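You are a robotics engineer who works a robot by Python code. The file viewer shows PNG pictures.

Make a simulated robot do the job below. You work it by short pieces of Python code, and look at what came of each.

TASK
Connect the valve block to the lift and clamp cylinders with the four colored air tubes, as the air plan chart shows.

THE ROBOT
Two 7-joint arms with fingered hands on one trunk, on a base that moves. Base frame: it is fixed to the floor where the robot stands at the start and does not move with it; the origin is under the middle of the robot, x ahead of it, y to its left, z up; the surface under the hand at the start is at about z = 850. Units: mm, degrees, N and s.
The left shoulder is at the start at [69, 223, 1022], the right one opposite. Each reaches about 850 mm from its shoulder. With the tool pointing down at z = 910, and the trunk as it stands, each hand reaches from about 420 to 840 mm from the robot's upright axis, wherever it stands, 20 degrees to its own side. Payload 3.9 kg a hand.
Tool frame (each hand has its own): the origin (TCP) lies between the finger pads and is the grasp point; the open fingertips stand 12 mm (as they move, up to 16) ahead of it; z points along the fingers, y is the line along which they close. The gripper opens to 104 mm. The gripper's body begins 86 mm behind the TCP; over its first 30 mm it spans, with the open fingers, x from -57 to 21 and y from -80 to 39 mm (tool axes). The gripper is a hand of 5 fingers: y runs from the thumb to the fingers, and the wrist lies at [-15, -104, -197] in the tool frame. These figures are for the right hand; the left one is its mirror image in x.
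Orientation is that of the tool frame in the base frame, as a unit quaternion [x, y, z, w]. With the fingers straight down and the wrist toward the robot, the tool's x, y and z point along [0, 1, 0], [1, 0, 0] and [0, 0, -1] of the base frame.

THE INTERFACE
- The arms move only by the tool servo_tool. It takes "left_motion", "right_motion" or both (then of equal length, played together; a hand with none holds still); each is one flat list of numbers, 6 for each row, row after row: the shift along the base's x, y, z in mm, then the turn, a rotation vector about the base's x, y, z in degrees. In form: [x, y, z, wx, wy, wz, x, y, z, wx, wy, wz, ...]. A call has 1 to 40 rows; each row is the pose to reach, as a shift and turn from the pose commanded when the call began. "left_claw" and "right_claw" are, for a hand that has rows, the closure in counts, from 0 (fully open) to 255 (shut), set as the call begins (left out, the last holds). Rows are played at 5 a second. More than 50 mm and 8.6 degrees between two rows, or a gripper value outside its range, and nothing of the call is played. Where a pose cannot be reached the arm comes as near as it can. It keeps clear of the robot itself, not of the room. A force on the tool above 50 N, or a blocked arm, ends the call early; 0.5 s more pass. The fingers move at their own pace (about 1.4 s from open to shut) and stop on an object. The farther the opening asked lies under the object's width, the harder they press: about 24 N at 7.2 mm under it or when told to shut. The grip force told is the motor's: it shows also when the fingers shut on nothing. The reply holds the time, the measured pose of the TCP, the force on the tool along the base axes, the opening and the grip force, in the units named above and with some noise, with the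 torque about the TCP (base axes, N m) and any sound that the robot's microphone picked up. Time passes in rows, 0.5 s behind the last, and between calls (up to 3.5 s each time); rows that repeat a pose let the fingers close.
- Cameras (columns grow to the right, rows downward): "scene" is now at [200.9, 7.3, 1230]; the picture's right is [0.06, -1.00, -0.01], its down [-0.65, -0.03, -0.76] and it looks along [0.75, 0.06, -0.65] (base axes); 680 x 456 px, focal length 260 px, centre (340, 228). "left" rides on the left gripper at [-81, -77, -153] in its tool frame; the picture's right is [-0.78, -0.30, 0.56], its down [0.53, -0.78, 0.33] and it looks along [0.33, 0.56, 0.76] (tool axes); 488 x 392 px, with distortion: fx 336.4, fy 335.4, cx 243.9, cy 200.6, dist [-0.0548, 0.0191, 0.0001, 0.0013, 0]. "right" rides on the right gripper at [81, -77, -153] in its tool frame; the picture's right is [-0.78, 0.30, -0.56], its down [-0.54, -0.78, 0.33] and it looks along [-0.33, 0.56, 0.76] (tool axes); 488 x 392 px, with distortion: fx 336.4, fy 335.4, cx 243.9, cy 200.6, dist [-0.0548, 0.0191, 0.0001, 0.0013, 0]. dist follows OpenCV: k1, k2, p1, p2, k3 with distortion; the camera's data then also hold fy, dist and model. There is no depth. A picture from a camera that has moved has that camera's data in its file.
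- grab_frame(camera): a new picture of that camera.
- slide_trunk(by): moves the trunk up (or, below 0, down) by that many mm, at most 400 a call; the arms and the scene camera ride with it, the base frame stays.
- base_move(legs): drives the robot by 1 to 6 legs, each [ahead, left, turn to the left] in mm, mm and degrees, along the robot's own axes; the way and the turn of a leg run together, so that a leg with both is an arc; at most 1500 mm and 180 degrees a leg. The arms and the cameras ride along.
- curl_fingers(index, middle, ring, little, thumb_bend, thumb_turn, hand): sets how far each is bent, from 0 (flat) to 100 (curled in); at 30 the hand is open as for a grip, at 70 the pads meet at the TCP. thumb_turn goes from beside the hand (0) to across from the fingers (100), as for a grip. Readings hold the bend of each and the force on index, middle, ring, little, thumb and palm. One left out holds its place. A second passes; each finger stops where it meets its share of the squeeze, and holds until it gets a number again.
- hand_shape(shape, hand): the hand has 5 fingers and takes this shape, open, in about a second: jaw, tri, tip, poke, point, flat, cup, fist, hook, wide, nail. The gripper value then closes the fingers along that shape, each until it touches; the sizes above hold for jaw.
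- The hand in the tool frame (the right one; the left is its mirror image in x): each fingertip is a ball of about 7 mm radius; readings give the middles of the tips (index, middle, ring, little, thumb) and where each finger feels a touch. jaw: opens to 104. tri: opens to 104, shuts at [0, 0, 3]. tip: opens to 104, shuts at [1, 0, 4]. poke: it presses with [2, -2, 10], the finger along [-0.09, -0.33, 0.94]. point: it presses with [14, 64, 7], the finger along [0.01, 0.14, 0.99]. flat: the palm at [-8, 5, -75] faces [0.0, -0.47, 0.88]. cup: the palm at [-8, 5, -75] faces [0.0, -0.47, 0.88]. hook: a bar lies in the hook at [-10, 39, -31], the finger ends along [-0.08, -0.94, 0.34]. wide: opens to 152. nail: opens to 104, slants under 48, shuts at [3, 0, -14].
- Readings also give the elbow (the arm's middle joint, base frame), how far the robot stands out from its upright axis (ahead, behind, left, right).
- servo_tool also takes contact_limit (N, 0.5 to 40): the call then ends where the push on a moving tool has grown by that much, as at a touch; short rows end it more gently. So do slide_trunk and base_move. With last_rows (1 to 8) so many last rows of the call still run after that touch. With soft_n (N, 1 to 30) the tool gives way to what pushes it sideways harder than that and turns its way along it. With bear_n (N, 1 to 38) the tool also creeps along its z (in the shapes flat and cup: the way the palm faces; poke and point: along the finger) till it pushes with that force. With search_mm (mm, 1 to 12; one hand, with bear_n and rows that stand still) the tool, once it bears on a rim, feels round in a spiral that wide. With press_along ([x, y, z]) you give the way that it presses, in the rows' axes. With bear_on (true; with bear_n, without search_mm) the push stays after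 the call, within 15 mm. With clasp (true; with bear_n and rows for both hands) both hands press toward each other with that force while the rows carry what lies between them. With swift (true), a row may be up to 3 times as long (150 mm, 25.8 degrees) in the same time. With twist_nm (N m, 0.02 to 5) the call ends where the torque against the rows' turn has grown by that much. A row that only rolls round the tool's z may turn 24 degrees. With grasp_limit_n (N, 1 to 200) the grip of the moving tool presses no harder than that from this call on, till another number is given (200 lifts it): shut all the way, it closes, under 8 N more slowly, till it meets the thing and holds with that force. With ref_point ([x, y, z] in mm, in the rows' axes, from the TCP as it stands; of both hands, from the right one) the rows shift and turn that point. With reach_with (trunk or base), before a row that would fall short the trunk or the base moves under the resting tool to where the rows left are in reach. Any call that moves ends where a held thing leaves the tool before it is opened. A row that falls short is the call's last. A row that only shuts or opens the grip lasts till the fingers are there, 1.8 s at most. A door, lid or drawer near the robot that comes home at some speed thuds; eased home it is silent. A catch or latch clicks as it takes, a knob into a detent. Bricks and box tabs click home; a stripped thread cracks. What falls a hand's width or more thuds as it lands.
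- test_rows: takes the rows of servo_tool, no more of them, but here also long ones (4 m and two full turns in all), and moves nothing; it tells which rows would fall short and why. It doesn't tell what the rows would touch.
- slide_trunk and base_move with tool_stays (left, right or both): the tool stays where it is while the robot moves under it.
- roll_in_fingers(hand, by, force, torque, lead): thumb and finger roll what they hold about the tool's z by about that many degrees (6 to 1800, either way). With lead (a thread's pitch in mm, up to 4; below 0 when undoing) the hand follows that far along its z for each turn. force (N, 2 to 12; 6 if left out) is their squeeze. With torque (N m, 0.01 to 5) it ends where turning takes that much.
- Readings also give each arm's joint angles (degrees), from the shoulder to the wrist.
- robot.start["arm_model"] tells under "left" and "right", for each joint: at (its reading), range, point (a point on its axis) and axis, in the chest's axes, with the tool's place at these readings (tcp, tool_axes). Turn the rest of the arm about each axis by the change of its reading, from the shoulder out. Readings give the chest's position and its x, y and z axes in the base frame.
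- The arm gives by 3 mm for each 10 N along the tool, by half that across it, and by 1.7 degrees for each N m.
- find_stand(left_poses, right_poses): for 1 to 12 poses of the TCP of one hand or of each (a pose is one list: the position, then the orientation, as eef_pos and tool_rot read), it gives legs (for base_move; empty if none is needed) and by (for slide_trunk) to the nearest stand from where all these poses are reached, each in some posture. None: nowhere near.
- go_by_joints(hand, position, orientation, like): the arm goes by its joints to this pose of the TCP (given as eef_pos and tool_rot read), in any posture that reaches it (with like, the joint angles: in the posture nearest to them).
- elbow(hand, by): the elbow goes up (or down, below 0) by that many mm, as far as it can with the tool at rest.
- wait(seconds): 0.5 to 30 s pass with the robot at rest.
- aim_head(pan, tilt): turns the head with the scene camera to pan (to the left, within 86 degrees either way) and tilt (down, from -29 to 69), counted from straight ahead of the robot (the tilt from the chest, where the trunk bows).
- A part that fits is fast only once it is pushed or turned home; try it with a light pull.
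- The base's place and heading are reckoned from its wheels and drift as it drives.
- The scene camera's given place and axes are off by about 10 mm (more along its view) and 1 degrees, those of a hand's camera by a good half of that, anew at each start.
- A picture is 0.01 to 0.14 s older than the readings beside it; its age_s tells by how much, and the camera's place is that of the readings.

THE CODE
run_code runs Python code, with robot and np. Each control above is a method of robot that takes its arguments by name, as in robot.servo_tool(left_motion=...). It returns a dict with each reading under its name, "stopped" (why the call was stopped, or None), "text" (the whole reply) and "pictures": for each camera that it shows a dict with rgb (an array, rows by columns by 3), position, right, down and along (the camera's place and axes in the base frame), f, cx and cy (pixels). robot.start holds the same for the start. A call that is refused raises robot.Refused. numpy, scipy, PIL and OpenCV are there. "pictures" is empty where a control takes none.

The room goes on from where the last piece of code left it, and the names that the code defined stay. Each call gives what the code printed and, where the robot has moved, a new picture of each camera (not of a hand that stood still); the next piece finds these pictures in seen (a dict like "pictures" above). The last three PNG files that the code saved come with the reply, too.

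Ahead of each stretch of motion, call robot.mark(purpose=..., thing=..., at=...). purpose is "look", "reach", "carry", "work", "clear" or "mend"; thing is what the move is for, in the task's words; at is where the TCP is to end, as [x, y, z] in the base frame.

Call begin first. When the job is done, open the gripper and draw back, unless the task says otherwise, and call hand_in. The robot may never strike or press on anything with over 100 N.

Request:
begin()

```text
The code runs in /workdir/runs/start0.
time_s: 0.0
left_eef_pos: [454.5, 249.7, 1203.5]
left_tool_rot: [0.707, 0.707, -0.001, -0.001]
left_ft_force: [0.5, 0.6, 0.9]
left_ft_torque: [0.0, 0.01, 0.0]
left_gripper_width: 103.8
left_gripper_force: 0.0
left_shape: jaw
left_bend: [30.0, 30.0, 30.0, 30.0, 30.0, 97.0]
left_finger forces: [0.1, 0.2, 0.0, 0.0, 0.0, 0.0]
left_fingertips: [[-6.2, 58.3, 4.0], [10.9, 58.9, 4.1], [27.7, 60.6, -0.2], [43.3, 56.5, -19.0], [0.4, -58.7, 1.4]]
left_joint angles: [138.1, 45.2, -64.2, 90.4, 89.6, -115.3, 44.9]
left_elbow: [261.2, 442.8, 1175.1]
right_eef_pos: [475.3, -167.6, 1113.5]
right_tool_rot: [0.707, 0.707, -0.001, -0.001]
right_ft_force: [1.0, -0.5, 0.2]
right_ft_torque: [0.02, -0.01, -0.02]
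right_gripper_width: 103.5
right_gripper_force: 0.1
right_shape: jaw
right_bend: [30.0, 30.0, 30.0, 30.0, 30.0, 97.0]
right_finger forces: [0.1, 0.0, 0.1, 0.0, 0.0, 0.1]
right_fingertips: [[5.8, 58.1, 2.9], [-11.6, 59.1, 4.5], [-27.6, 59.5, -0.5], [-42.7, 58.0, -18.3], [0.6, -59.5, 1.8]]
right_joint angles: [120.6, 37.8, -55.7, 104.2, -99.5, 115.1, -120.2]
right_elbow: [317.7, -410.3, 1119.1]
trunk travel left (down, up): [-150.0, 241.0]
robot x, y, heading: [0.6, -0.1, -0.0]
stands out: [551.0, 432.0, 521.0, 488.0]
chest position: [31.8, -0.1, 1030.4]
chest axes: [[0.9782, -0.0001, -0.2077], [0.0, 1.0, -0.0003], [0.2077, 0.0003, 0.9782]]
head pan, tilt: [3.8, 28.9]
at 0 s; pictures: scene, right, left
```

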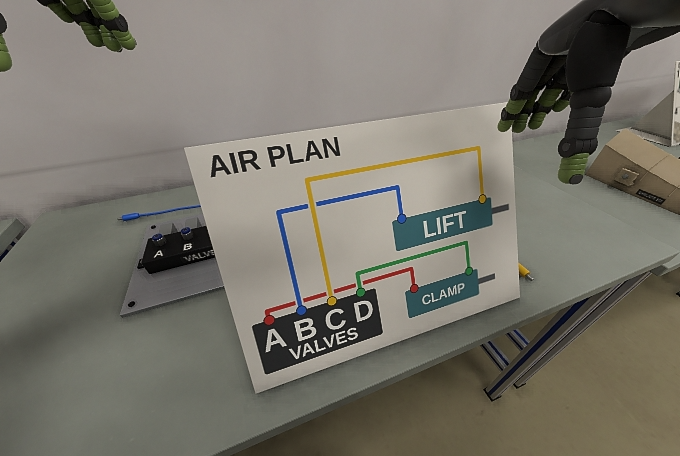

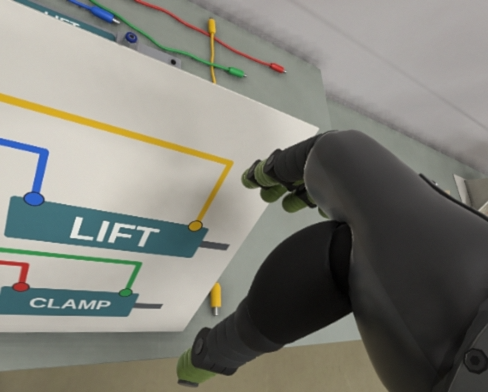

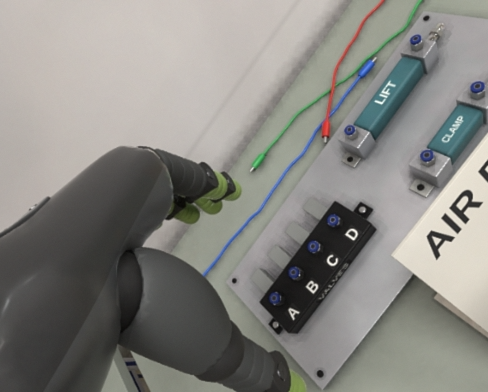

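```python
import numpy as np, cv2
from PIL import Image
s=robot.start
print(s.keys())
for k,v in s['pictures'].items():
    print(k,{a:(b if a!='rgb' else b.shape) for a,b in v.items()})
    im=Image.fromarray(v['rgb']); im=im.resize((im.width*2+im.width//2,im.height*2+im.height//2),Image.LANCZOS); im.save(f'{k}0.png')
print(s['arm_model'])
```

```text
dict_keys(['stopped', 'text', 'time_s', 'left_eef_pos', 'left_tool_rot', 'left_ft_force', 'left_ft_torque', 'left_gripper_width', 'left_gripper_force', 'left_shape', 'left_bend', 'left_finger forces', 'left_fingertips', 'left_joint angles', 'left_elbow', 'right_eef_pos', 'right_tool_rot', 'right_ft_force', 'right_ft_torque', 'right_gripper_width', 'right_gripper_force', 'right_shape', 'right_bend', 'right_finger forces', 'right_fingertips', 'right_joint angles', 'right_elbow', 'trunk travel left (down, up)', 'robot x, y, heading', 'stands out', 'chest position', 'chest axes', 'head pan, tilt', 'pictures', 'arm_model'])
scene {'position': array([ 200.9,    7.3, 1230. ]), 'right': array([ 0.0647, -0.9978, -0.0134]), 'down': array([-0.6531, -0.0322, -0.7566]), 'along': array([ 0.7545,  0.0577, -0.6538]), 'f': 260.1, 'cx': 340.0, 'cy': 228.0, 'age_s': 0.055, 'rgb': (456, 680, 3)}
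right {'position': array([ 399.4,  -86.2, 1265.9]), 'right': array([ 0.2981, -0.7757,  0.5561]), 'down': array([-0.7769, -0.5358, -0.3309]), 'along': array([ 0.5547, -0.3334, -0.7624]), 'f': 336.4, 'cx': 243.9, 'cy': 200.6, 'fy': 335.4, 'dist': array([-0.0548,  0.0191,  0.0001,  0.0013,  0.    ]), 'model': 'radial', 'age_s': 0.026, 'rgb': (392, 488, 3)}
left {'position': array([ 380.8,  168.1, 1356.5]), 'right': array([-0.2978, -0.7767, -0.5549]), 'down': array([-0.7769,  0.535 , -0.3319]), 'along': array([ 0.5547,  0.3323, -0.7628]), 'f': 336.4, 'cx': 243.9, 'cy': 200.6, 'fy': 335.4, 'dist': array([-0.0548,  0.0191,  0.0001,  0.0013,  0.    ]), 'model': 'radial', 'age_s': 0.023, 'rgb': (392, 488, 3)}
{'left': {'at': [138.13, 45.24, -64.17, 90.37, 89.58, -115.26, 44.9], 'range': [[-66.0, 170.0], [-23.0, 147.0], [-147.0, 147.0], [2.0, 144.0], [-164.0, 164.0], [-115.0, 115.0], [-172.0, 172.0]], 'point': [[37.8, 153.2, 0.4], [37.8, 222.7, 0.4], [83.9, 292.5, 52.0], [193.5, 442.6, 187.9], [212.3, 394.9, 272.4], [232.4, 263.6, 429.3], [273.9, 263.6, 393.3]], 'axis': [[0.0001, -1.0, -0.0003], [-0.746, -0.0003, 0.666], [-0.4689, -0.7099, -0.5255], [0.8775, -0.3067, -0.3687], [-0.0976, 0.6386, -0.7634], [-0.463, -0.7081, -0.5331], [-0.7551, 0.0001, 0.6556]], 'slides': [False, False, False, False, False, False, False], 'tcp': [375.6, 248.6, 258.2], 'tool_axes': [[0.0003, 1.0, 0.0002], [0.978, -0.0004, 0.2084], [0.2084, 0.0001, -0.978]]}, 'right': {'at': [120.57, 37.83, -55.69, 104.16, -99.47, 115.14, -120.17], 'range': [[-66.0, 170.0], [-23.0, 147.0], [-147.0, 147.0], [2.0, 144.0], [-164.0, 164.0], [-115.0, 115.0], [-172.0, 172.0]], 'point': [[37.9, -153.9, 0.3], [37.9, -223.4, 0.2], [104.6, -283.7, 39.8], [263.4, -411.3, 147.1], [275.1, -344.3, 218.8], [270.4, -183.4, 346.7], [311.9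, -183.4, 310.7]], 'axis': [[0.0001, -1.0, -0.0003], [0.5103, 0.0003, -0.86], [0.6793, -0.6134, 0.4028], [-0.7188, -0.4455, 0.5338], [-0.0227, 0.7824, 0.6224], [-0.5671, 0.5026, -0.6525], [0.7549, 0.0005, -0.6558]], 'slides': [False, False, False, False, False, False, False], 'tcp': [413.6, -168.3, 175.6], 'tool_axes': [[-0.0003, 1.0, 0.0004], [0.9781, 0.0003, 0.2082], [0.2082, 0.0005, -0.9781]]}}
at 0 s; pictures: scene0.png, right0.png, left0.png
```

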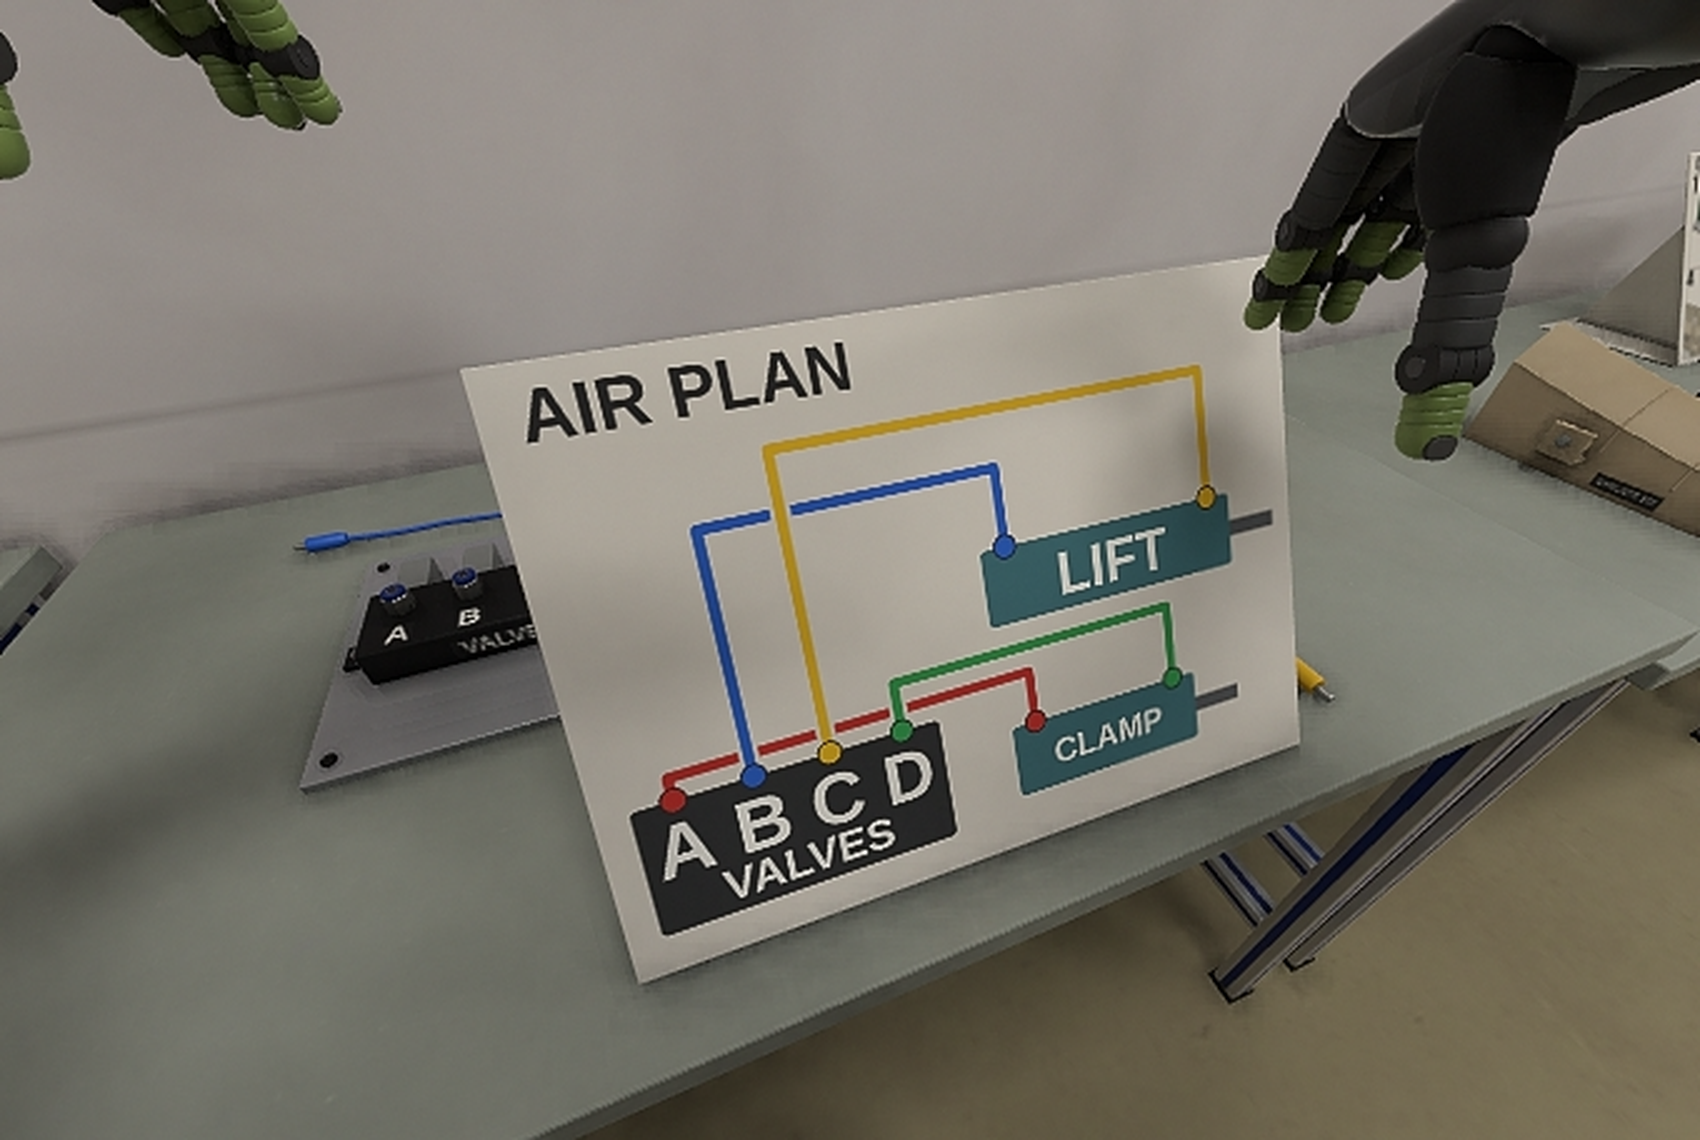

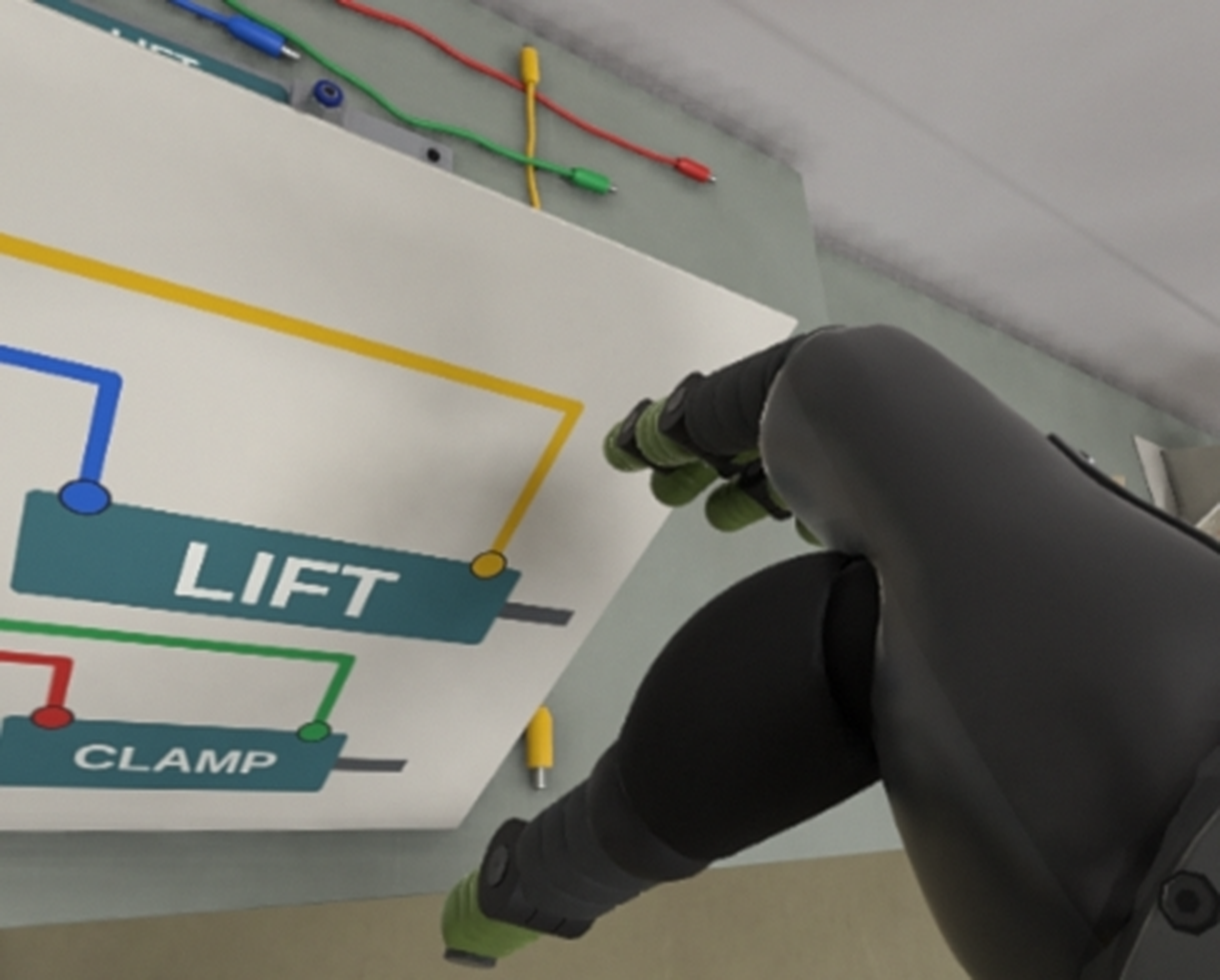

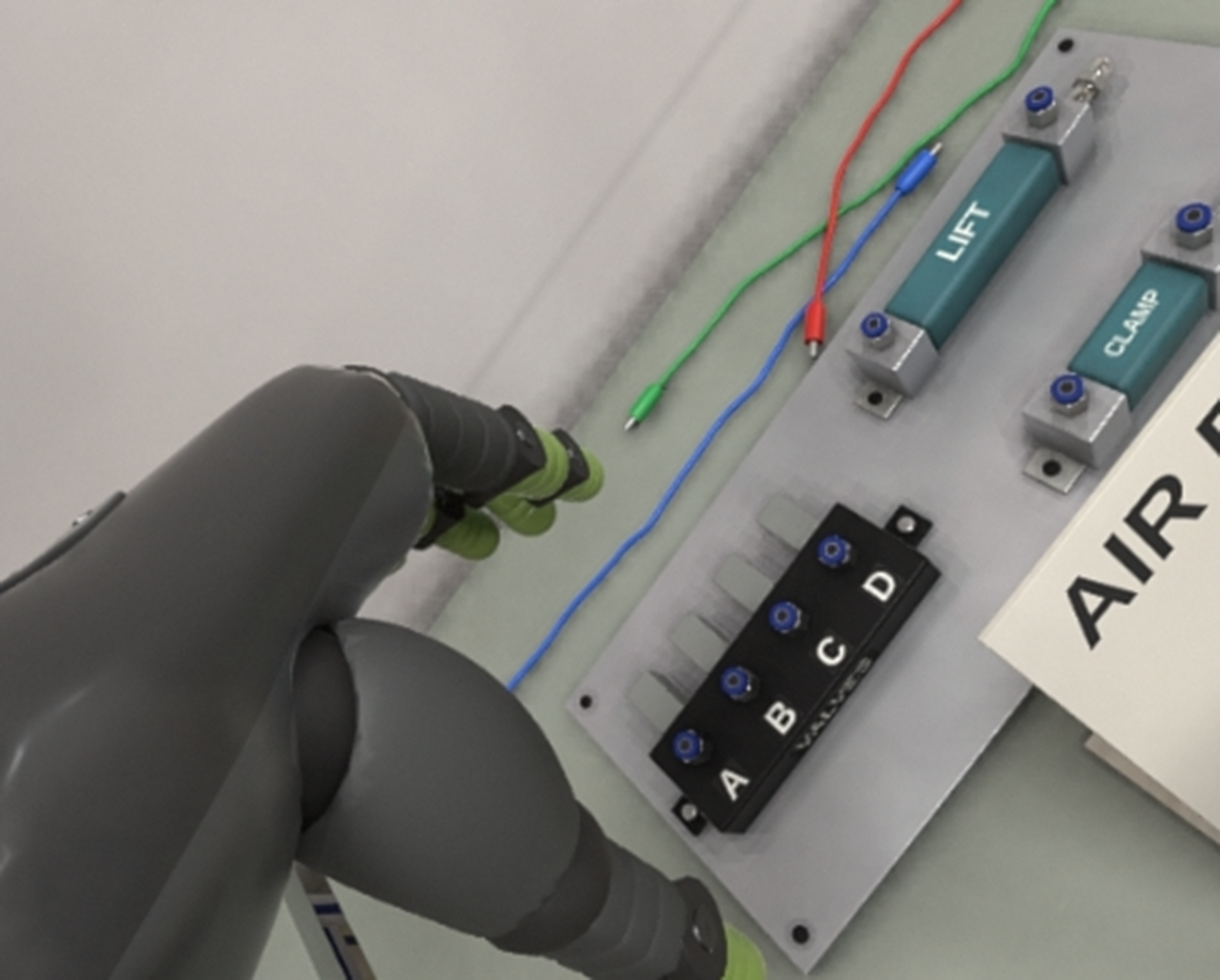

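```python
from scipy.spatial.transform import Rotation as Rot
np.set_printoptions(precision=1,suppress=True,linewidth=160)
def ray(p,u,v):
    fy=p.get('fy',p['f'])
    if 'dist' in p:
        K=np.array([[p['f'],0,p['cx']],[0,fy,p['cy']],[0,0,1.]])
        x,y=cv2.undistortPoints(np.array([[[u,v]]],float),K,np.array(p['dist'],float))[0,0]
    else:
        x,y=(u-p['cx'])/p['f'],(v-p['cy'])/fy
    d=x*np.array(p['right'])+y*np.array(p['down'])+np.array(p['along'])
    return np.array(p['position'],float),d/np.linalg.norm(d)
def onz(p,u,v,z):
    o,d=ray(p,u,v); return o+d*(z-o[2])/d[2]
def proj(p,X):
    X=np.atleast_2d(X)-np.array(p['position'])
    c=np.stack([X@p['right'],X@p['down'],X@p['along']],1)
    x,y=c[:,0]/c[:,2],c[:,1]/c[:,2]
    if 'dist' in p:
        k1,k2,p1,p2,k3=p['dist']; r2=x*x+y*y; rad=1+k1*r2+k2*r2*r2+k3*r2**3
        x,y=x*rad+2*p1*x*y+p2*(r2+2*x*x), y*rad+p1*(r2+2*y*y)+2*p2*x*y
    return np.stack([p['f']*x+p['cx'],p.get('fy',p['f'])*y+p['cy']],1)
def tri(obs):
    A=np.zeros((3,3));b=np.zeros(3);R=[]
    for p,u,v in obs:
        o,d=ray(p,u,v);M=np.eye(3)-np.outer(d,d);A+=M;b+=M@o;R.append((o,M))
    X=np.linalg.solve(A,b)
    return X,[round(float(np.linalg.norm(M@(X-o))),1) for o,M in R]
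P0=s['pictures']
S,L,R=P0['scene'],P0['left'],P0['right']
k=2.5
def q(u,v): return (u+.5)/k-.5,(v+.5)/k-.5
print('chart TL',tri([(S,*q(461,368)),(L,*q(979,638))]))
print('chart TR',tri([(S,*q(1275,257)),(R,*q(797,320))]))
print('chart BR',tri([(S,*q(1299,744)),(R,*q(457,828))]))
print('chart BL',onz(S,*q(641,983),850))
print('A',tri([(S,*q(394,594)),(L,*q(688,745))]))
print('B',tri([(S,*q(465,577)),(L,*q(737,682))]))
print('plate FL',tri([(S,*q(301,789)),(L,*q(806,972))]))
print('hole FL',tri([(S,*q(328,760)),(L,*q(800,934))]))
print('hole BL',tri([(S,*q(383,567)),(L,*q(586,702))]))
print('lift rod',tri([(R,*q(328,92)),(L,*q(1040,99))]))
print('blue tip',tri([(R,*q(298,56)),(L,*q(940,145))]))
print('hole BR',tri([(R,*q(433,155)),(L,*q(1066,45))]))
print('yellow tip',tri([(R,*q(540,786)),(S,*q(1333,697))]))
for n,u,v in [('C',785,617),('D',834,551),('lift rear',875,325),('clamp rear',1067,388),('clamp rod',1194,217)]: print(n,onz(L,*q(u,v),900))
for n,u,v in [('green tip',628,428),('red tip',813,357),('wall',640,330),('wall',850,40)]: print(n,onz(L,*q(u,v),855))
for n,u,v in [('green tip',616,189),('red tip',716,180),('yel',528,45),('table corner',802,175),('front',0,925),('front',900,850)]: print(n,onz(R,*q(u,v),855))
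for n,u,v in [('blue tip',295,548),('table BL',108,530),('front',530,1137),('front R',1695,635),('left',0,655)]: print(n,onz(S,*q(u,v),850))
```

```text
chart TL (array([ 446.5,  185.1, 1120.5]), [0.1, 0.1])
chart TR (array([ 589.3, -187.1, 1127.3]), [6.7, 6.7])
chart BR (array([ 475.3, -260.2,  855.2]), [9.5, 9.5])
chart BL [308.4 128.2 850. ]
A (array([530.2, 372.7, 906.9]), [1.1, 1.1])
B (array([549.1, 328. , 908.7]), [1.6, 1.6])
plate FL (array([400.1, 376.8, 858.3]), [0.2, 0.2])
hole FL (array([418.6, 369.6, 862.7]), [0.5, 0.5])
hole BL (array([608.4, 455.1, 862.4]), [2.5, 2.5])
lift rod (array([767.9,   1.9, 918.2]), [1.4, 1.4])
blue tip (array([841.7,  43.9, 857.6]), [1.4, 1.4])
hole BR (array([842.9, -55. , 861.4]), [0.8, 0.8])
yellow tip (array([ 509.8, -292.7,  863.7]), [10.9, 10.9])
C [571.6 288.8 900. ]
D [591.9 244.9 900. ]
lift rear [710.  153.7 900. ]
clamp rear [603.3  92.6 900. ]
clamp rod [650.  -10.1 900. ]
green tip [796.4 349.  855. ]
red tip [750.1 198.9 855. ]
wall [875.5 305.  855. ]
wall [996.4  36.8 855. ]
green tip [ 949.4 -174.8  855. ]
red tip [1050.4 -249.2  855. ]
yel [1017.9  -59.6  855. ]
table corner [1156.9 -331.   855. ]
front [376.5 -95.  855. ]
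front [ 592.2 -567.6  855. ]
blue tip [646.4 569.8 850. ]
table BL [664.8 778.4 850. ]
front [245.7 159.1 850. ]
front R [ 595.2 -624.9  850. ]
left [503.8 710.6 850. ]
at 0 s; pictures: none, as the robot has not moved
```

```python
LOG=[]   # all pictures with readings, for calibration
def keep(r,tag=''):
    LOG.append((tag,r)); return r
keep(s,'start')
def save(p,name,k=2.0,box=None):
    im=Image.fromarray(p['rgb'] if isinstance(p,dict) else p)
    if box: im=im.crop(box)
    im.resize((int(im.width*k),int(im.height*k)),Image.LANCZOS).save(name)
robot.mark(purpose='look',thing='table edge and the room beside the valve block',at=[454.5,249.7,1203.5])
r=robot.aim_head(pan=30,tilt=62)
print(r['text']); print(r['pictures'].keys())
```

```text
time_s: 1.4
left_eef_pos: [454.7, 250.1, 1203.4]
left_tool_rot: [0.707, 0.707, -0.001, 0.0]
left_ft_force: [0.0, -0.2, -0.5]
left_ft_torque: [0.0, 0.02, -0.02]
left_gripper_width: 103.8
left_gripper_force: 0.0
left_shape: jaw
left_bend: [30.0, 30.0, 30.0, 30.0, 30.0, 97.0]
left_finger forces: [0.0, 0.0, 0.1, 0.1, 0.0, 0.0]
left_fingertips: [[-6.2, 58.3, 4.0], [10.9, 58.9, 4.1], [27.7, 60.6, -0.2], [43.3, 56.5, -19.0], [0.4, -58.7, 1.4]]
left_joint angles: [138.1, 45.3, -64.2, 90.3, 89.6, -115.3, 44.8]
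left_elbow: [261.2, 442.8, 1175.1]
right_eef_pos: [475.5, -167.2, 1113.4]
right_tool_rot: [0.707, 0.707, -0.001, -0.001]
right_ft_force: [-0.3, 0.0, -0.4]
right_ft_torque: [-0.02, 0.02, 0.01]
right_gripper_width: 103.5
right_gripper_force: 0.0
right_shape: jaw
right_bend: [30.0, 30.0, 30.0, 30.0, 30.0, 97.0]
right_finger forces: [0.0, 0.0, 0.0, 0.1, 0.0, 0.0]
right_fingertips: [[5.8, 58.1, 2.9], [-11.6, 59.1, 4.5], [-27.6, 59.5, -0.5], [-42.7, 58.0, -18.3], [0.6, -59.5, 1.8]]
right_joint angles: [120.6, 37.7, -55.7, 104.1, -99.5, 115.2, -120.2]
right_elbow: [317.7, -410.3, 1119.1]
trunk travel left (down, up): [-150.0, 241.0]
robot x, y, heading: [0.6, -0.1, -0.0]
stands out: [551.0, 432.0, 521.0, 488.0]
chest position: [31.8, -0.0, 1030.4]
chest axes: [[0.9782, -0.0001, -0.2077], [0.0, 1.0, -0.0003], [0.2077, 0.0003, 0.9782]]
head pan, tilt: [30.0, 61.9]
dict_keys([])
at 1 s; pictures: scene
```

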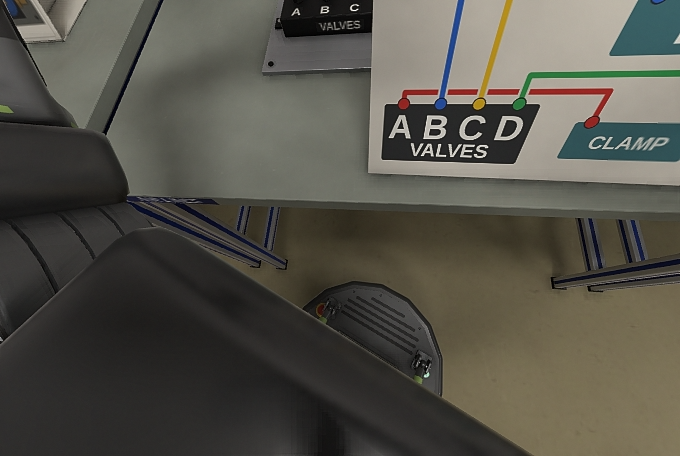

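```python
S1=seen['scene']; print({a:b for a,b in S1.items() if a!='rgb'})
keep({'pictures':dict(seen)},'down')
TH=np.radians(24); U=np.array([np.cos(TH),np.sin(TH),0]); V=np.array([-np.sin(TH),np.cos(TH),0]); Z=np.array([0,0,1.])
MT=np.stack([U,V,Z],1)
def T(X): return np.array(X)@MT       # base -> table
def B(x): return np.array(x,float)@MT.T   # table -> base
for n,u,v,z in [('edge',130,195,850),('edge',400,204,850),('edge',675,213,850),('chartBL',369,174,850),('legL1',258,267,0),('legL2',286,268,0),('legR1',553,288,0),('legR2',590,292,0),('base',355,282,250),('base',442,360,250),('base',305,305,250),('base',410,300,250),('plateFL',262,74,860),('tableL',108,135,850),('tableL',163,0,850)]:
    X=onz(S1,u,v,z); print(n,X,T(X))
save(S1,'a.png',2.5)
def toolR(zdir,xdir):
    z=np.array(zdir,float);z/=np.linalg.norm(z);x=np.array(xdir,float);x-=z*(x@z);x/=np.linalg.norm(x);return np.stack([x,np.cross(z,x),z],1)
def pose7(p,Rm): return [float(a) for a in p]+[float(a) for a in Rot.from_matrix(Rm).as_quat()]
for tp in [(822,230,858),(865,-35,858),(775,-150,858)]:
    print(tp,robot.find_stand(left_poses=[pose7(B(tp),toolR(-Z,V))]))
```

```text
{'position': array([ 149.1,   36.2, 1187.7]), 'right': array([ 0.5, -0.9, -0.1]), 'down': array([-0.8, -0.4, -0.3]), 'along': array([ 0.2,  0.2, -0.9]), 'f': 260.1, 'cx': 340.0, 'cy': 228.0, 'age_s': 0.043}
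edge [119.6 441.1 850. ] [288.6 354.3 850. ]
edge [294.4  63.4 850. ] [294.8 -61.9 850. ]
edge [ 432.9 -235.2  850. ] [ 299.8 -391.   850. ]
chartBL [316.8 122.8 850. ] [339.4 -16.7 850. ]
legL1 [ 68.1 582.7   0. ] [299.2 504.6   0. ]
legL2 [129.4 459.9   0. ] [305.3 367.5   0. ]
legR1 [ 602.7 -584.6    0. ] [ 312.9 -779.2    0. ]
legR2 [ 654.8 -711.5    0. ] [ 308.8 -916.3    0. ]
base [212.  122.4 250. ] [243.4  25.6 250. ]
base [ 131.2 -233.8  250. ] [  24.8 -266.9  250. ]
base [ 56.9 238.7 250. ] [149.  194.9 250. ]
base [249.2 -70.3 250. ] [ 199.1 -165.5  250. ]
plateFL [401.8 371.8 860. ] [518.2 176.2 860. ]
tableL [185.8 562.6 850. ] [398.6 438.4 850. ]
tableL [492.6 703.5 850. ] [736.1 442.3 850. ]
(822, 230, 858) {'stopped': None, 'text': 'legs: [[75.0, 0.0, 0.0]]\nby: 0.0', 'legs': [[75.0, 0.0, 0.0]], 'by': 0.0, 'pictures': {}}
(865, -35, 858) {'stopped': None, 'text': 'legs: [[150.0, -75.0, 0.0]]\nby: 0.0', 'legs': [[150.0, -75.0, 0.0]], 'by': 0.0, 'pictures': {}}
(775, -150, 858) {'stopped': None, 'text': 'legs: [[75.0, -75.0, 0.0]]\nby: -100.0', 'legs': [[75.0, -75.0, 0.0]], 'by': -100.0, 'pictures': {}}
at 1 s; pictures: scene, a.png
```

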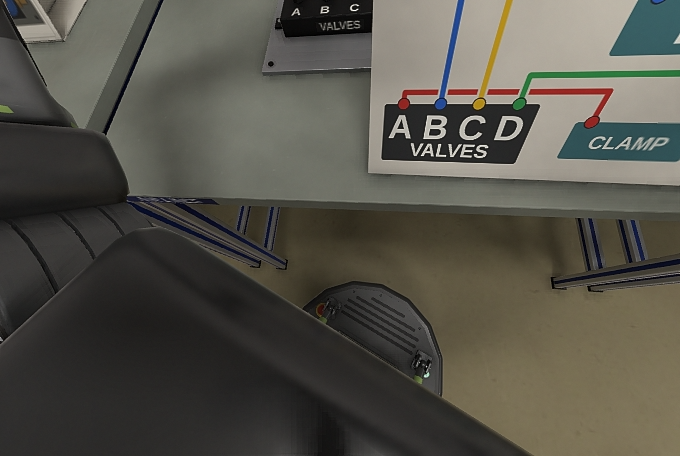

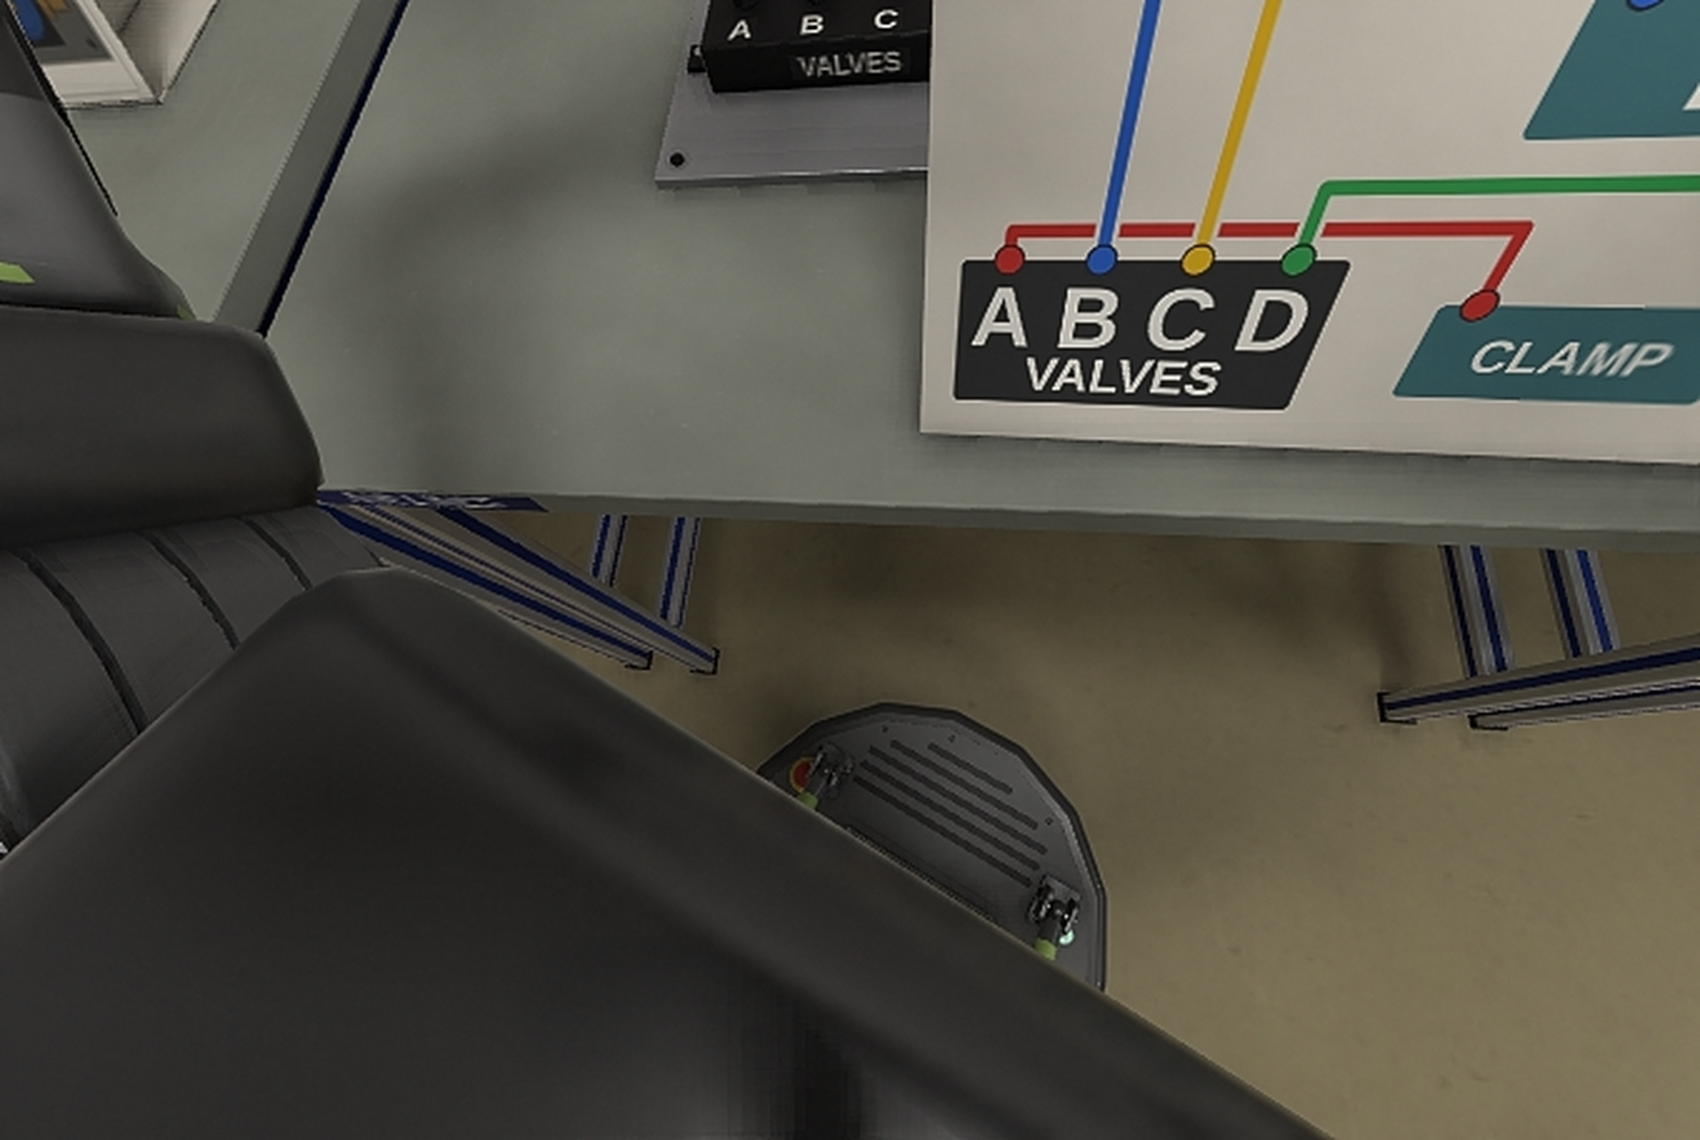

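```python
def brief(r,hands=('left','right')):
    print('t',r['time_s'],'stopped:',r['stopped'],'| base',r['robot x, y, heading'],'chest',r['chest position'],'pitch %.1f'%np.degrees(np.arcsin(-r['chest axes'][0][2])),'trunk',r['trunk travel left (down, up)'],'out',r['stands out'])
    for h in hands:
        print(h,'T',T(r[h+'_eef_pos']),'F',r[h+'_ft_force'],'Tq',r[h+'_ft_torque'],'w',r[h+'_gripper_width'],'gf',r[h+'_gripper_force'],'ff',r[h+'_finger forces'],'q',r[h+'_joint angles'],'elb',T(r[h+'_elbow']))
    known=set(s.keys())
    for k_,v_ in r.items():
        if k_ not in known: print('  ',k_,':',v_)
robot.mark(purpose='look',thing='tubes and cylinders behind the air plan chart',at=[454.5,249.7,1444])
r=robot.slide_trunk(by=241); brief(r)
r=robot.aim_head(pan=5,tilt=45)
g=robot.grab_frame(camera='scene'); print(g.keys()); print(g['text'])
```

```text
t 4.9 stopped: None | base [0.6, -0.1, -0.0] chest [-26.6, -0.0, 1276.1] pitch 0.1 trunk [-391.0, 0.0] out [551.0, 301.0, 499.0, 484.0]
left T [ 517.9   42.1 1443. ] F [0.4, -0.4, -0.2] Tq [-0.01, -0.01, 0.02] w 103.8 gf 0.0 ff [0.1, 0.0, 0.1, 0.0, 0.0, 0.0] q [116.3, 39.5, -56.1, 83.1, 77.3, -115.2, 38.1] elb [ 389.1  287.9 1402. ]
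right T [ 366.6 -346.7 1355. ] F [-0.5, 0.4, 0.1] Tq [-0.01, -0.04, 0.0] w 103.5 gf 0.0 ff [0.0, 0.0, 0.0, 0.0, 0.1, 0.0] q [110.4, 37.2, -65.4, 95.2, -102.2, 105.1, -126.5] elb [  73.2 -479.9 1376.9]
dict_keys(['stopped', 'text', 'taken', 'pictures'])
taken
at 6 s; pictures: scene, right, left
```

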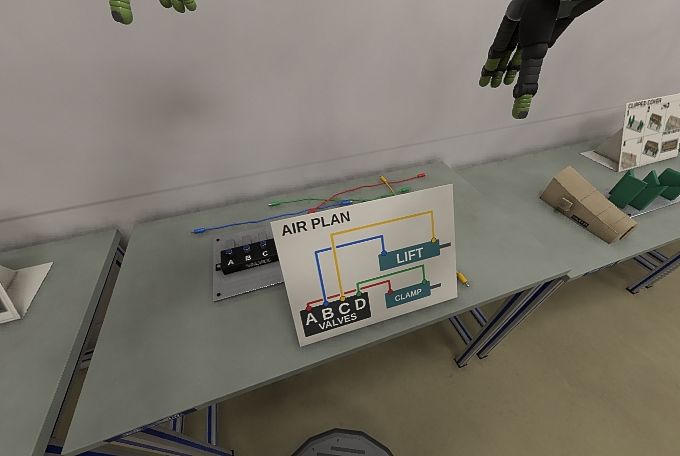

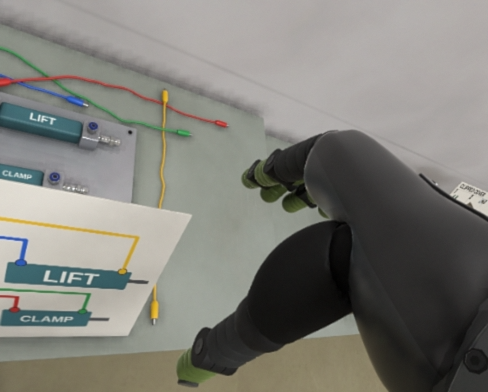

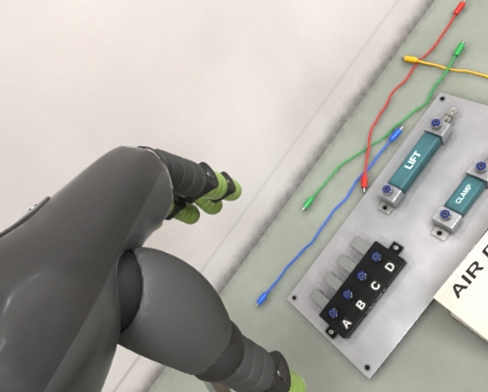

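```python
P1=dict(seen); r_up=r; keep({**r,'pictures':P1},'up')
np.set_printoptions(precision=1,suppress=True,linewidth=160)
for k_,p in P1.items(): print(k_,p['position'],np.round(p['along'],3).tolist())
save(P1['left'],'a.png',5,(230,0,488,392))
save(P1['right'],'b.png',5,(0,30,280,350))
save(P1['scene'],'c.png',5,(170,150,490,360))
```

```text
scene [  84.     8.6 1478.7] [0.702, 0.063, -0.709]
right [ 399.4  -86.4 1506.6] [0.556, -0.335, -0.761]
left [ 380.   168.9 1596.9] [0.56, 0.334, -0.758]
at 6 s; pictures: a.png, b.png, c.png
```

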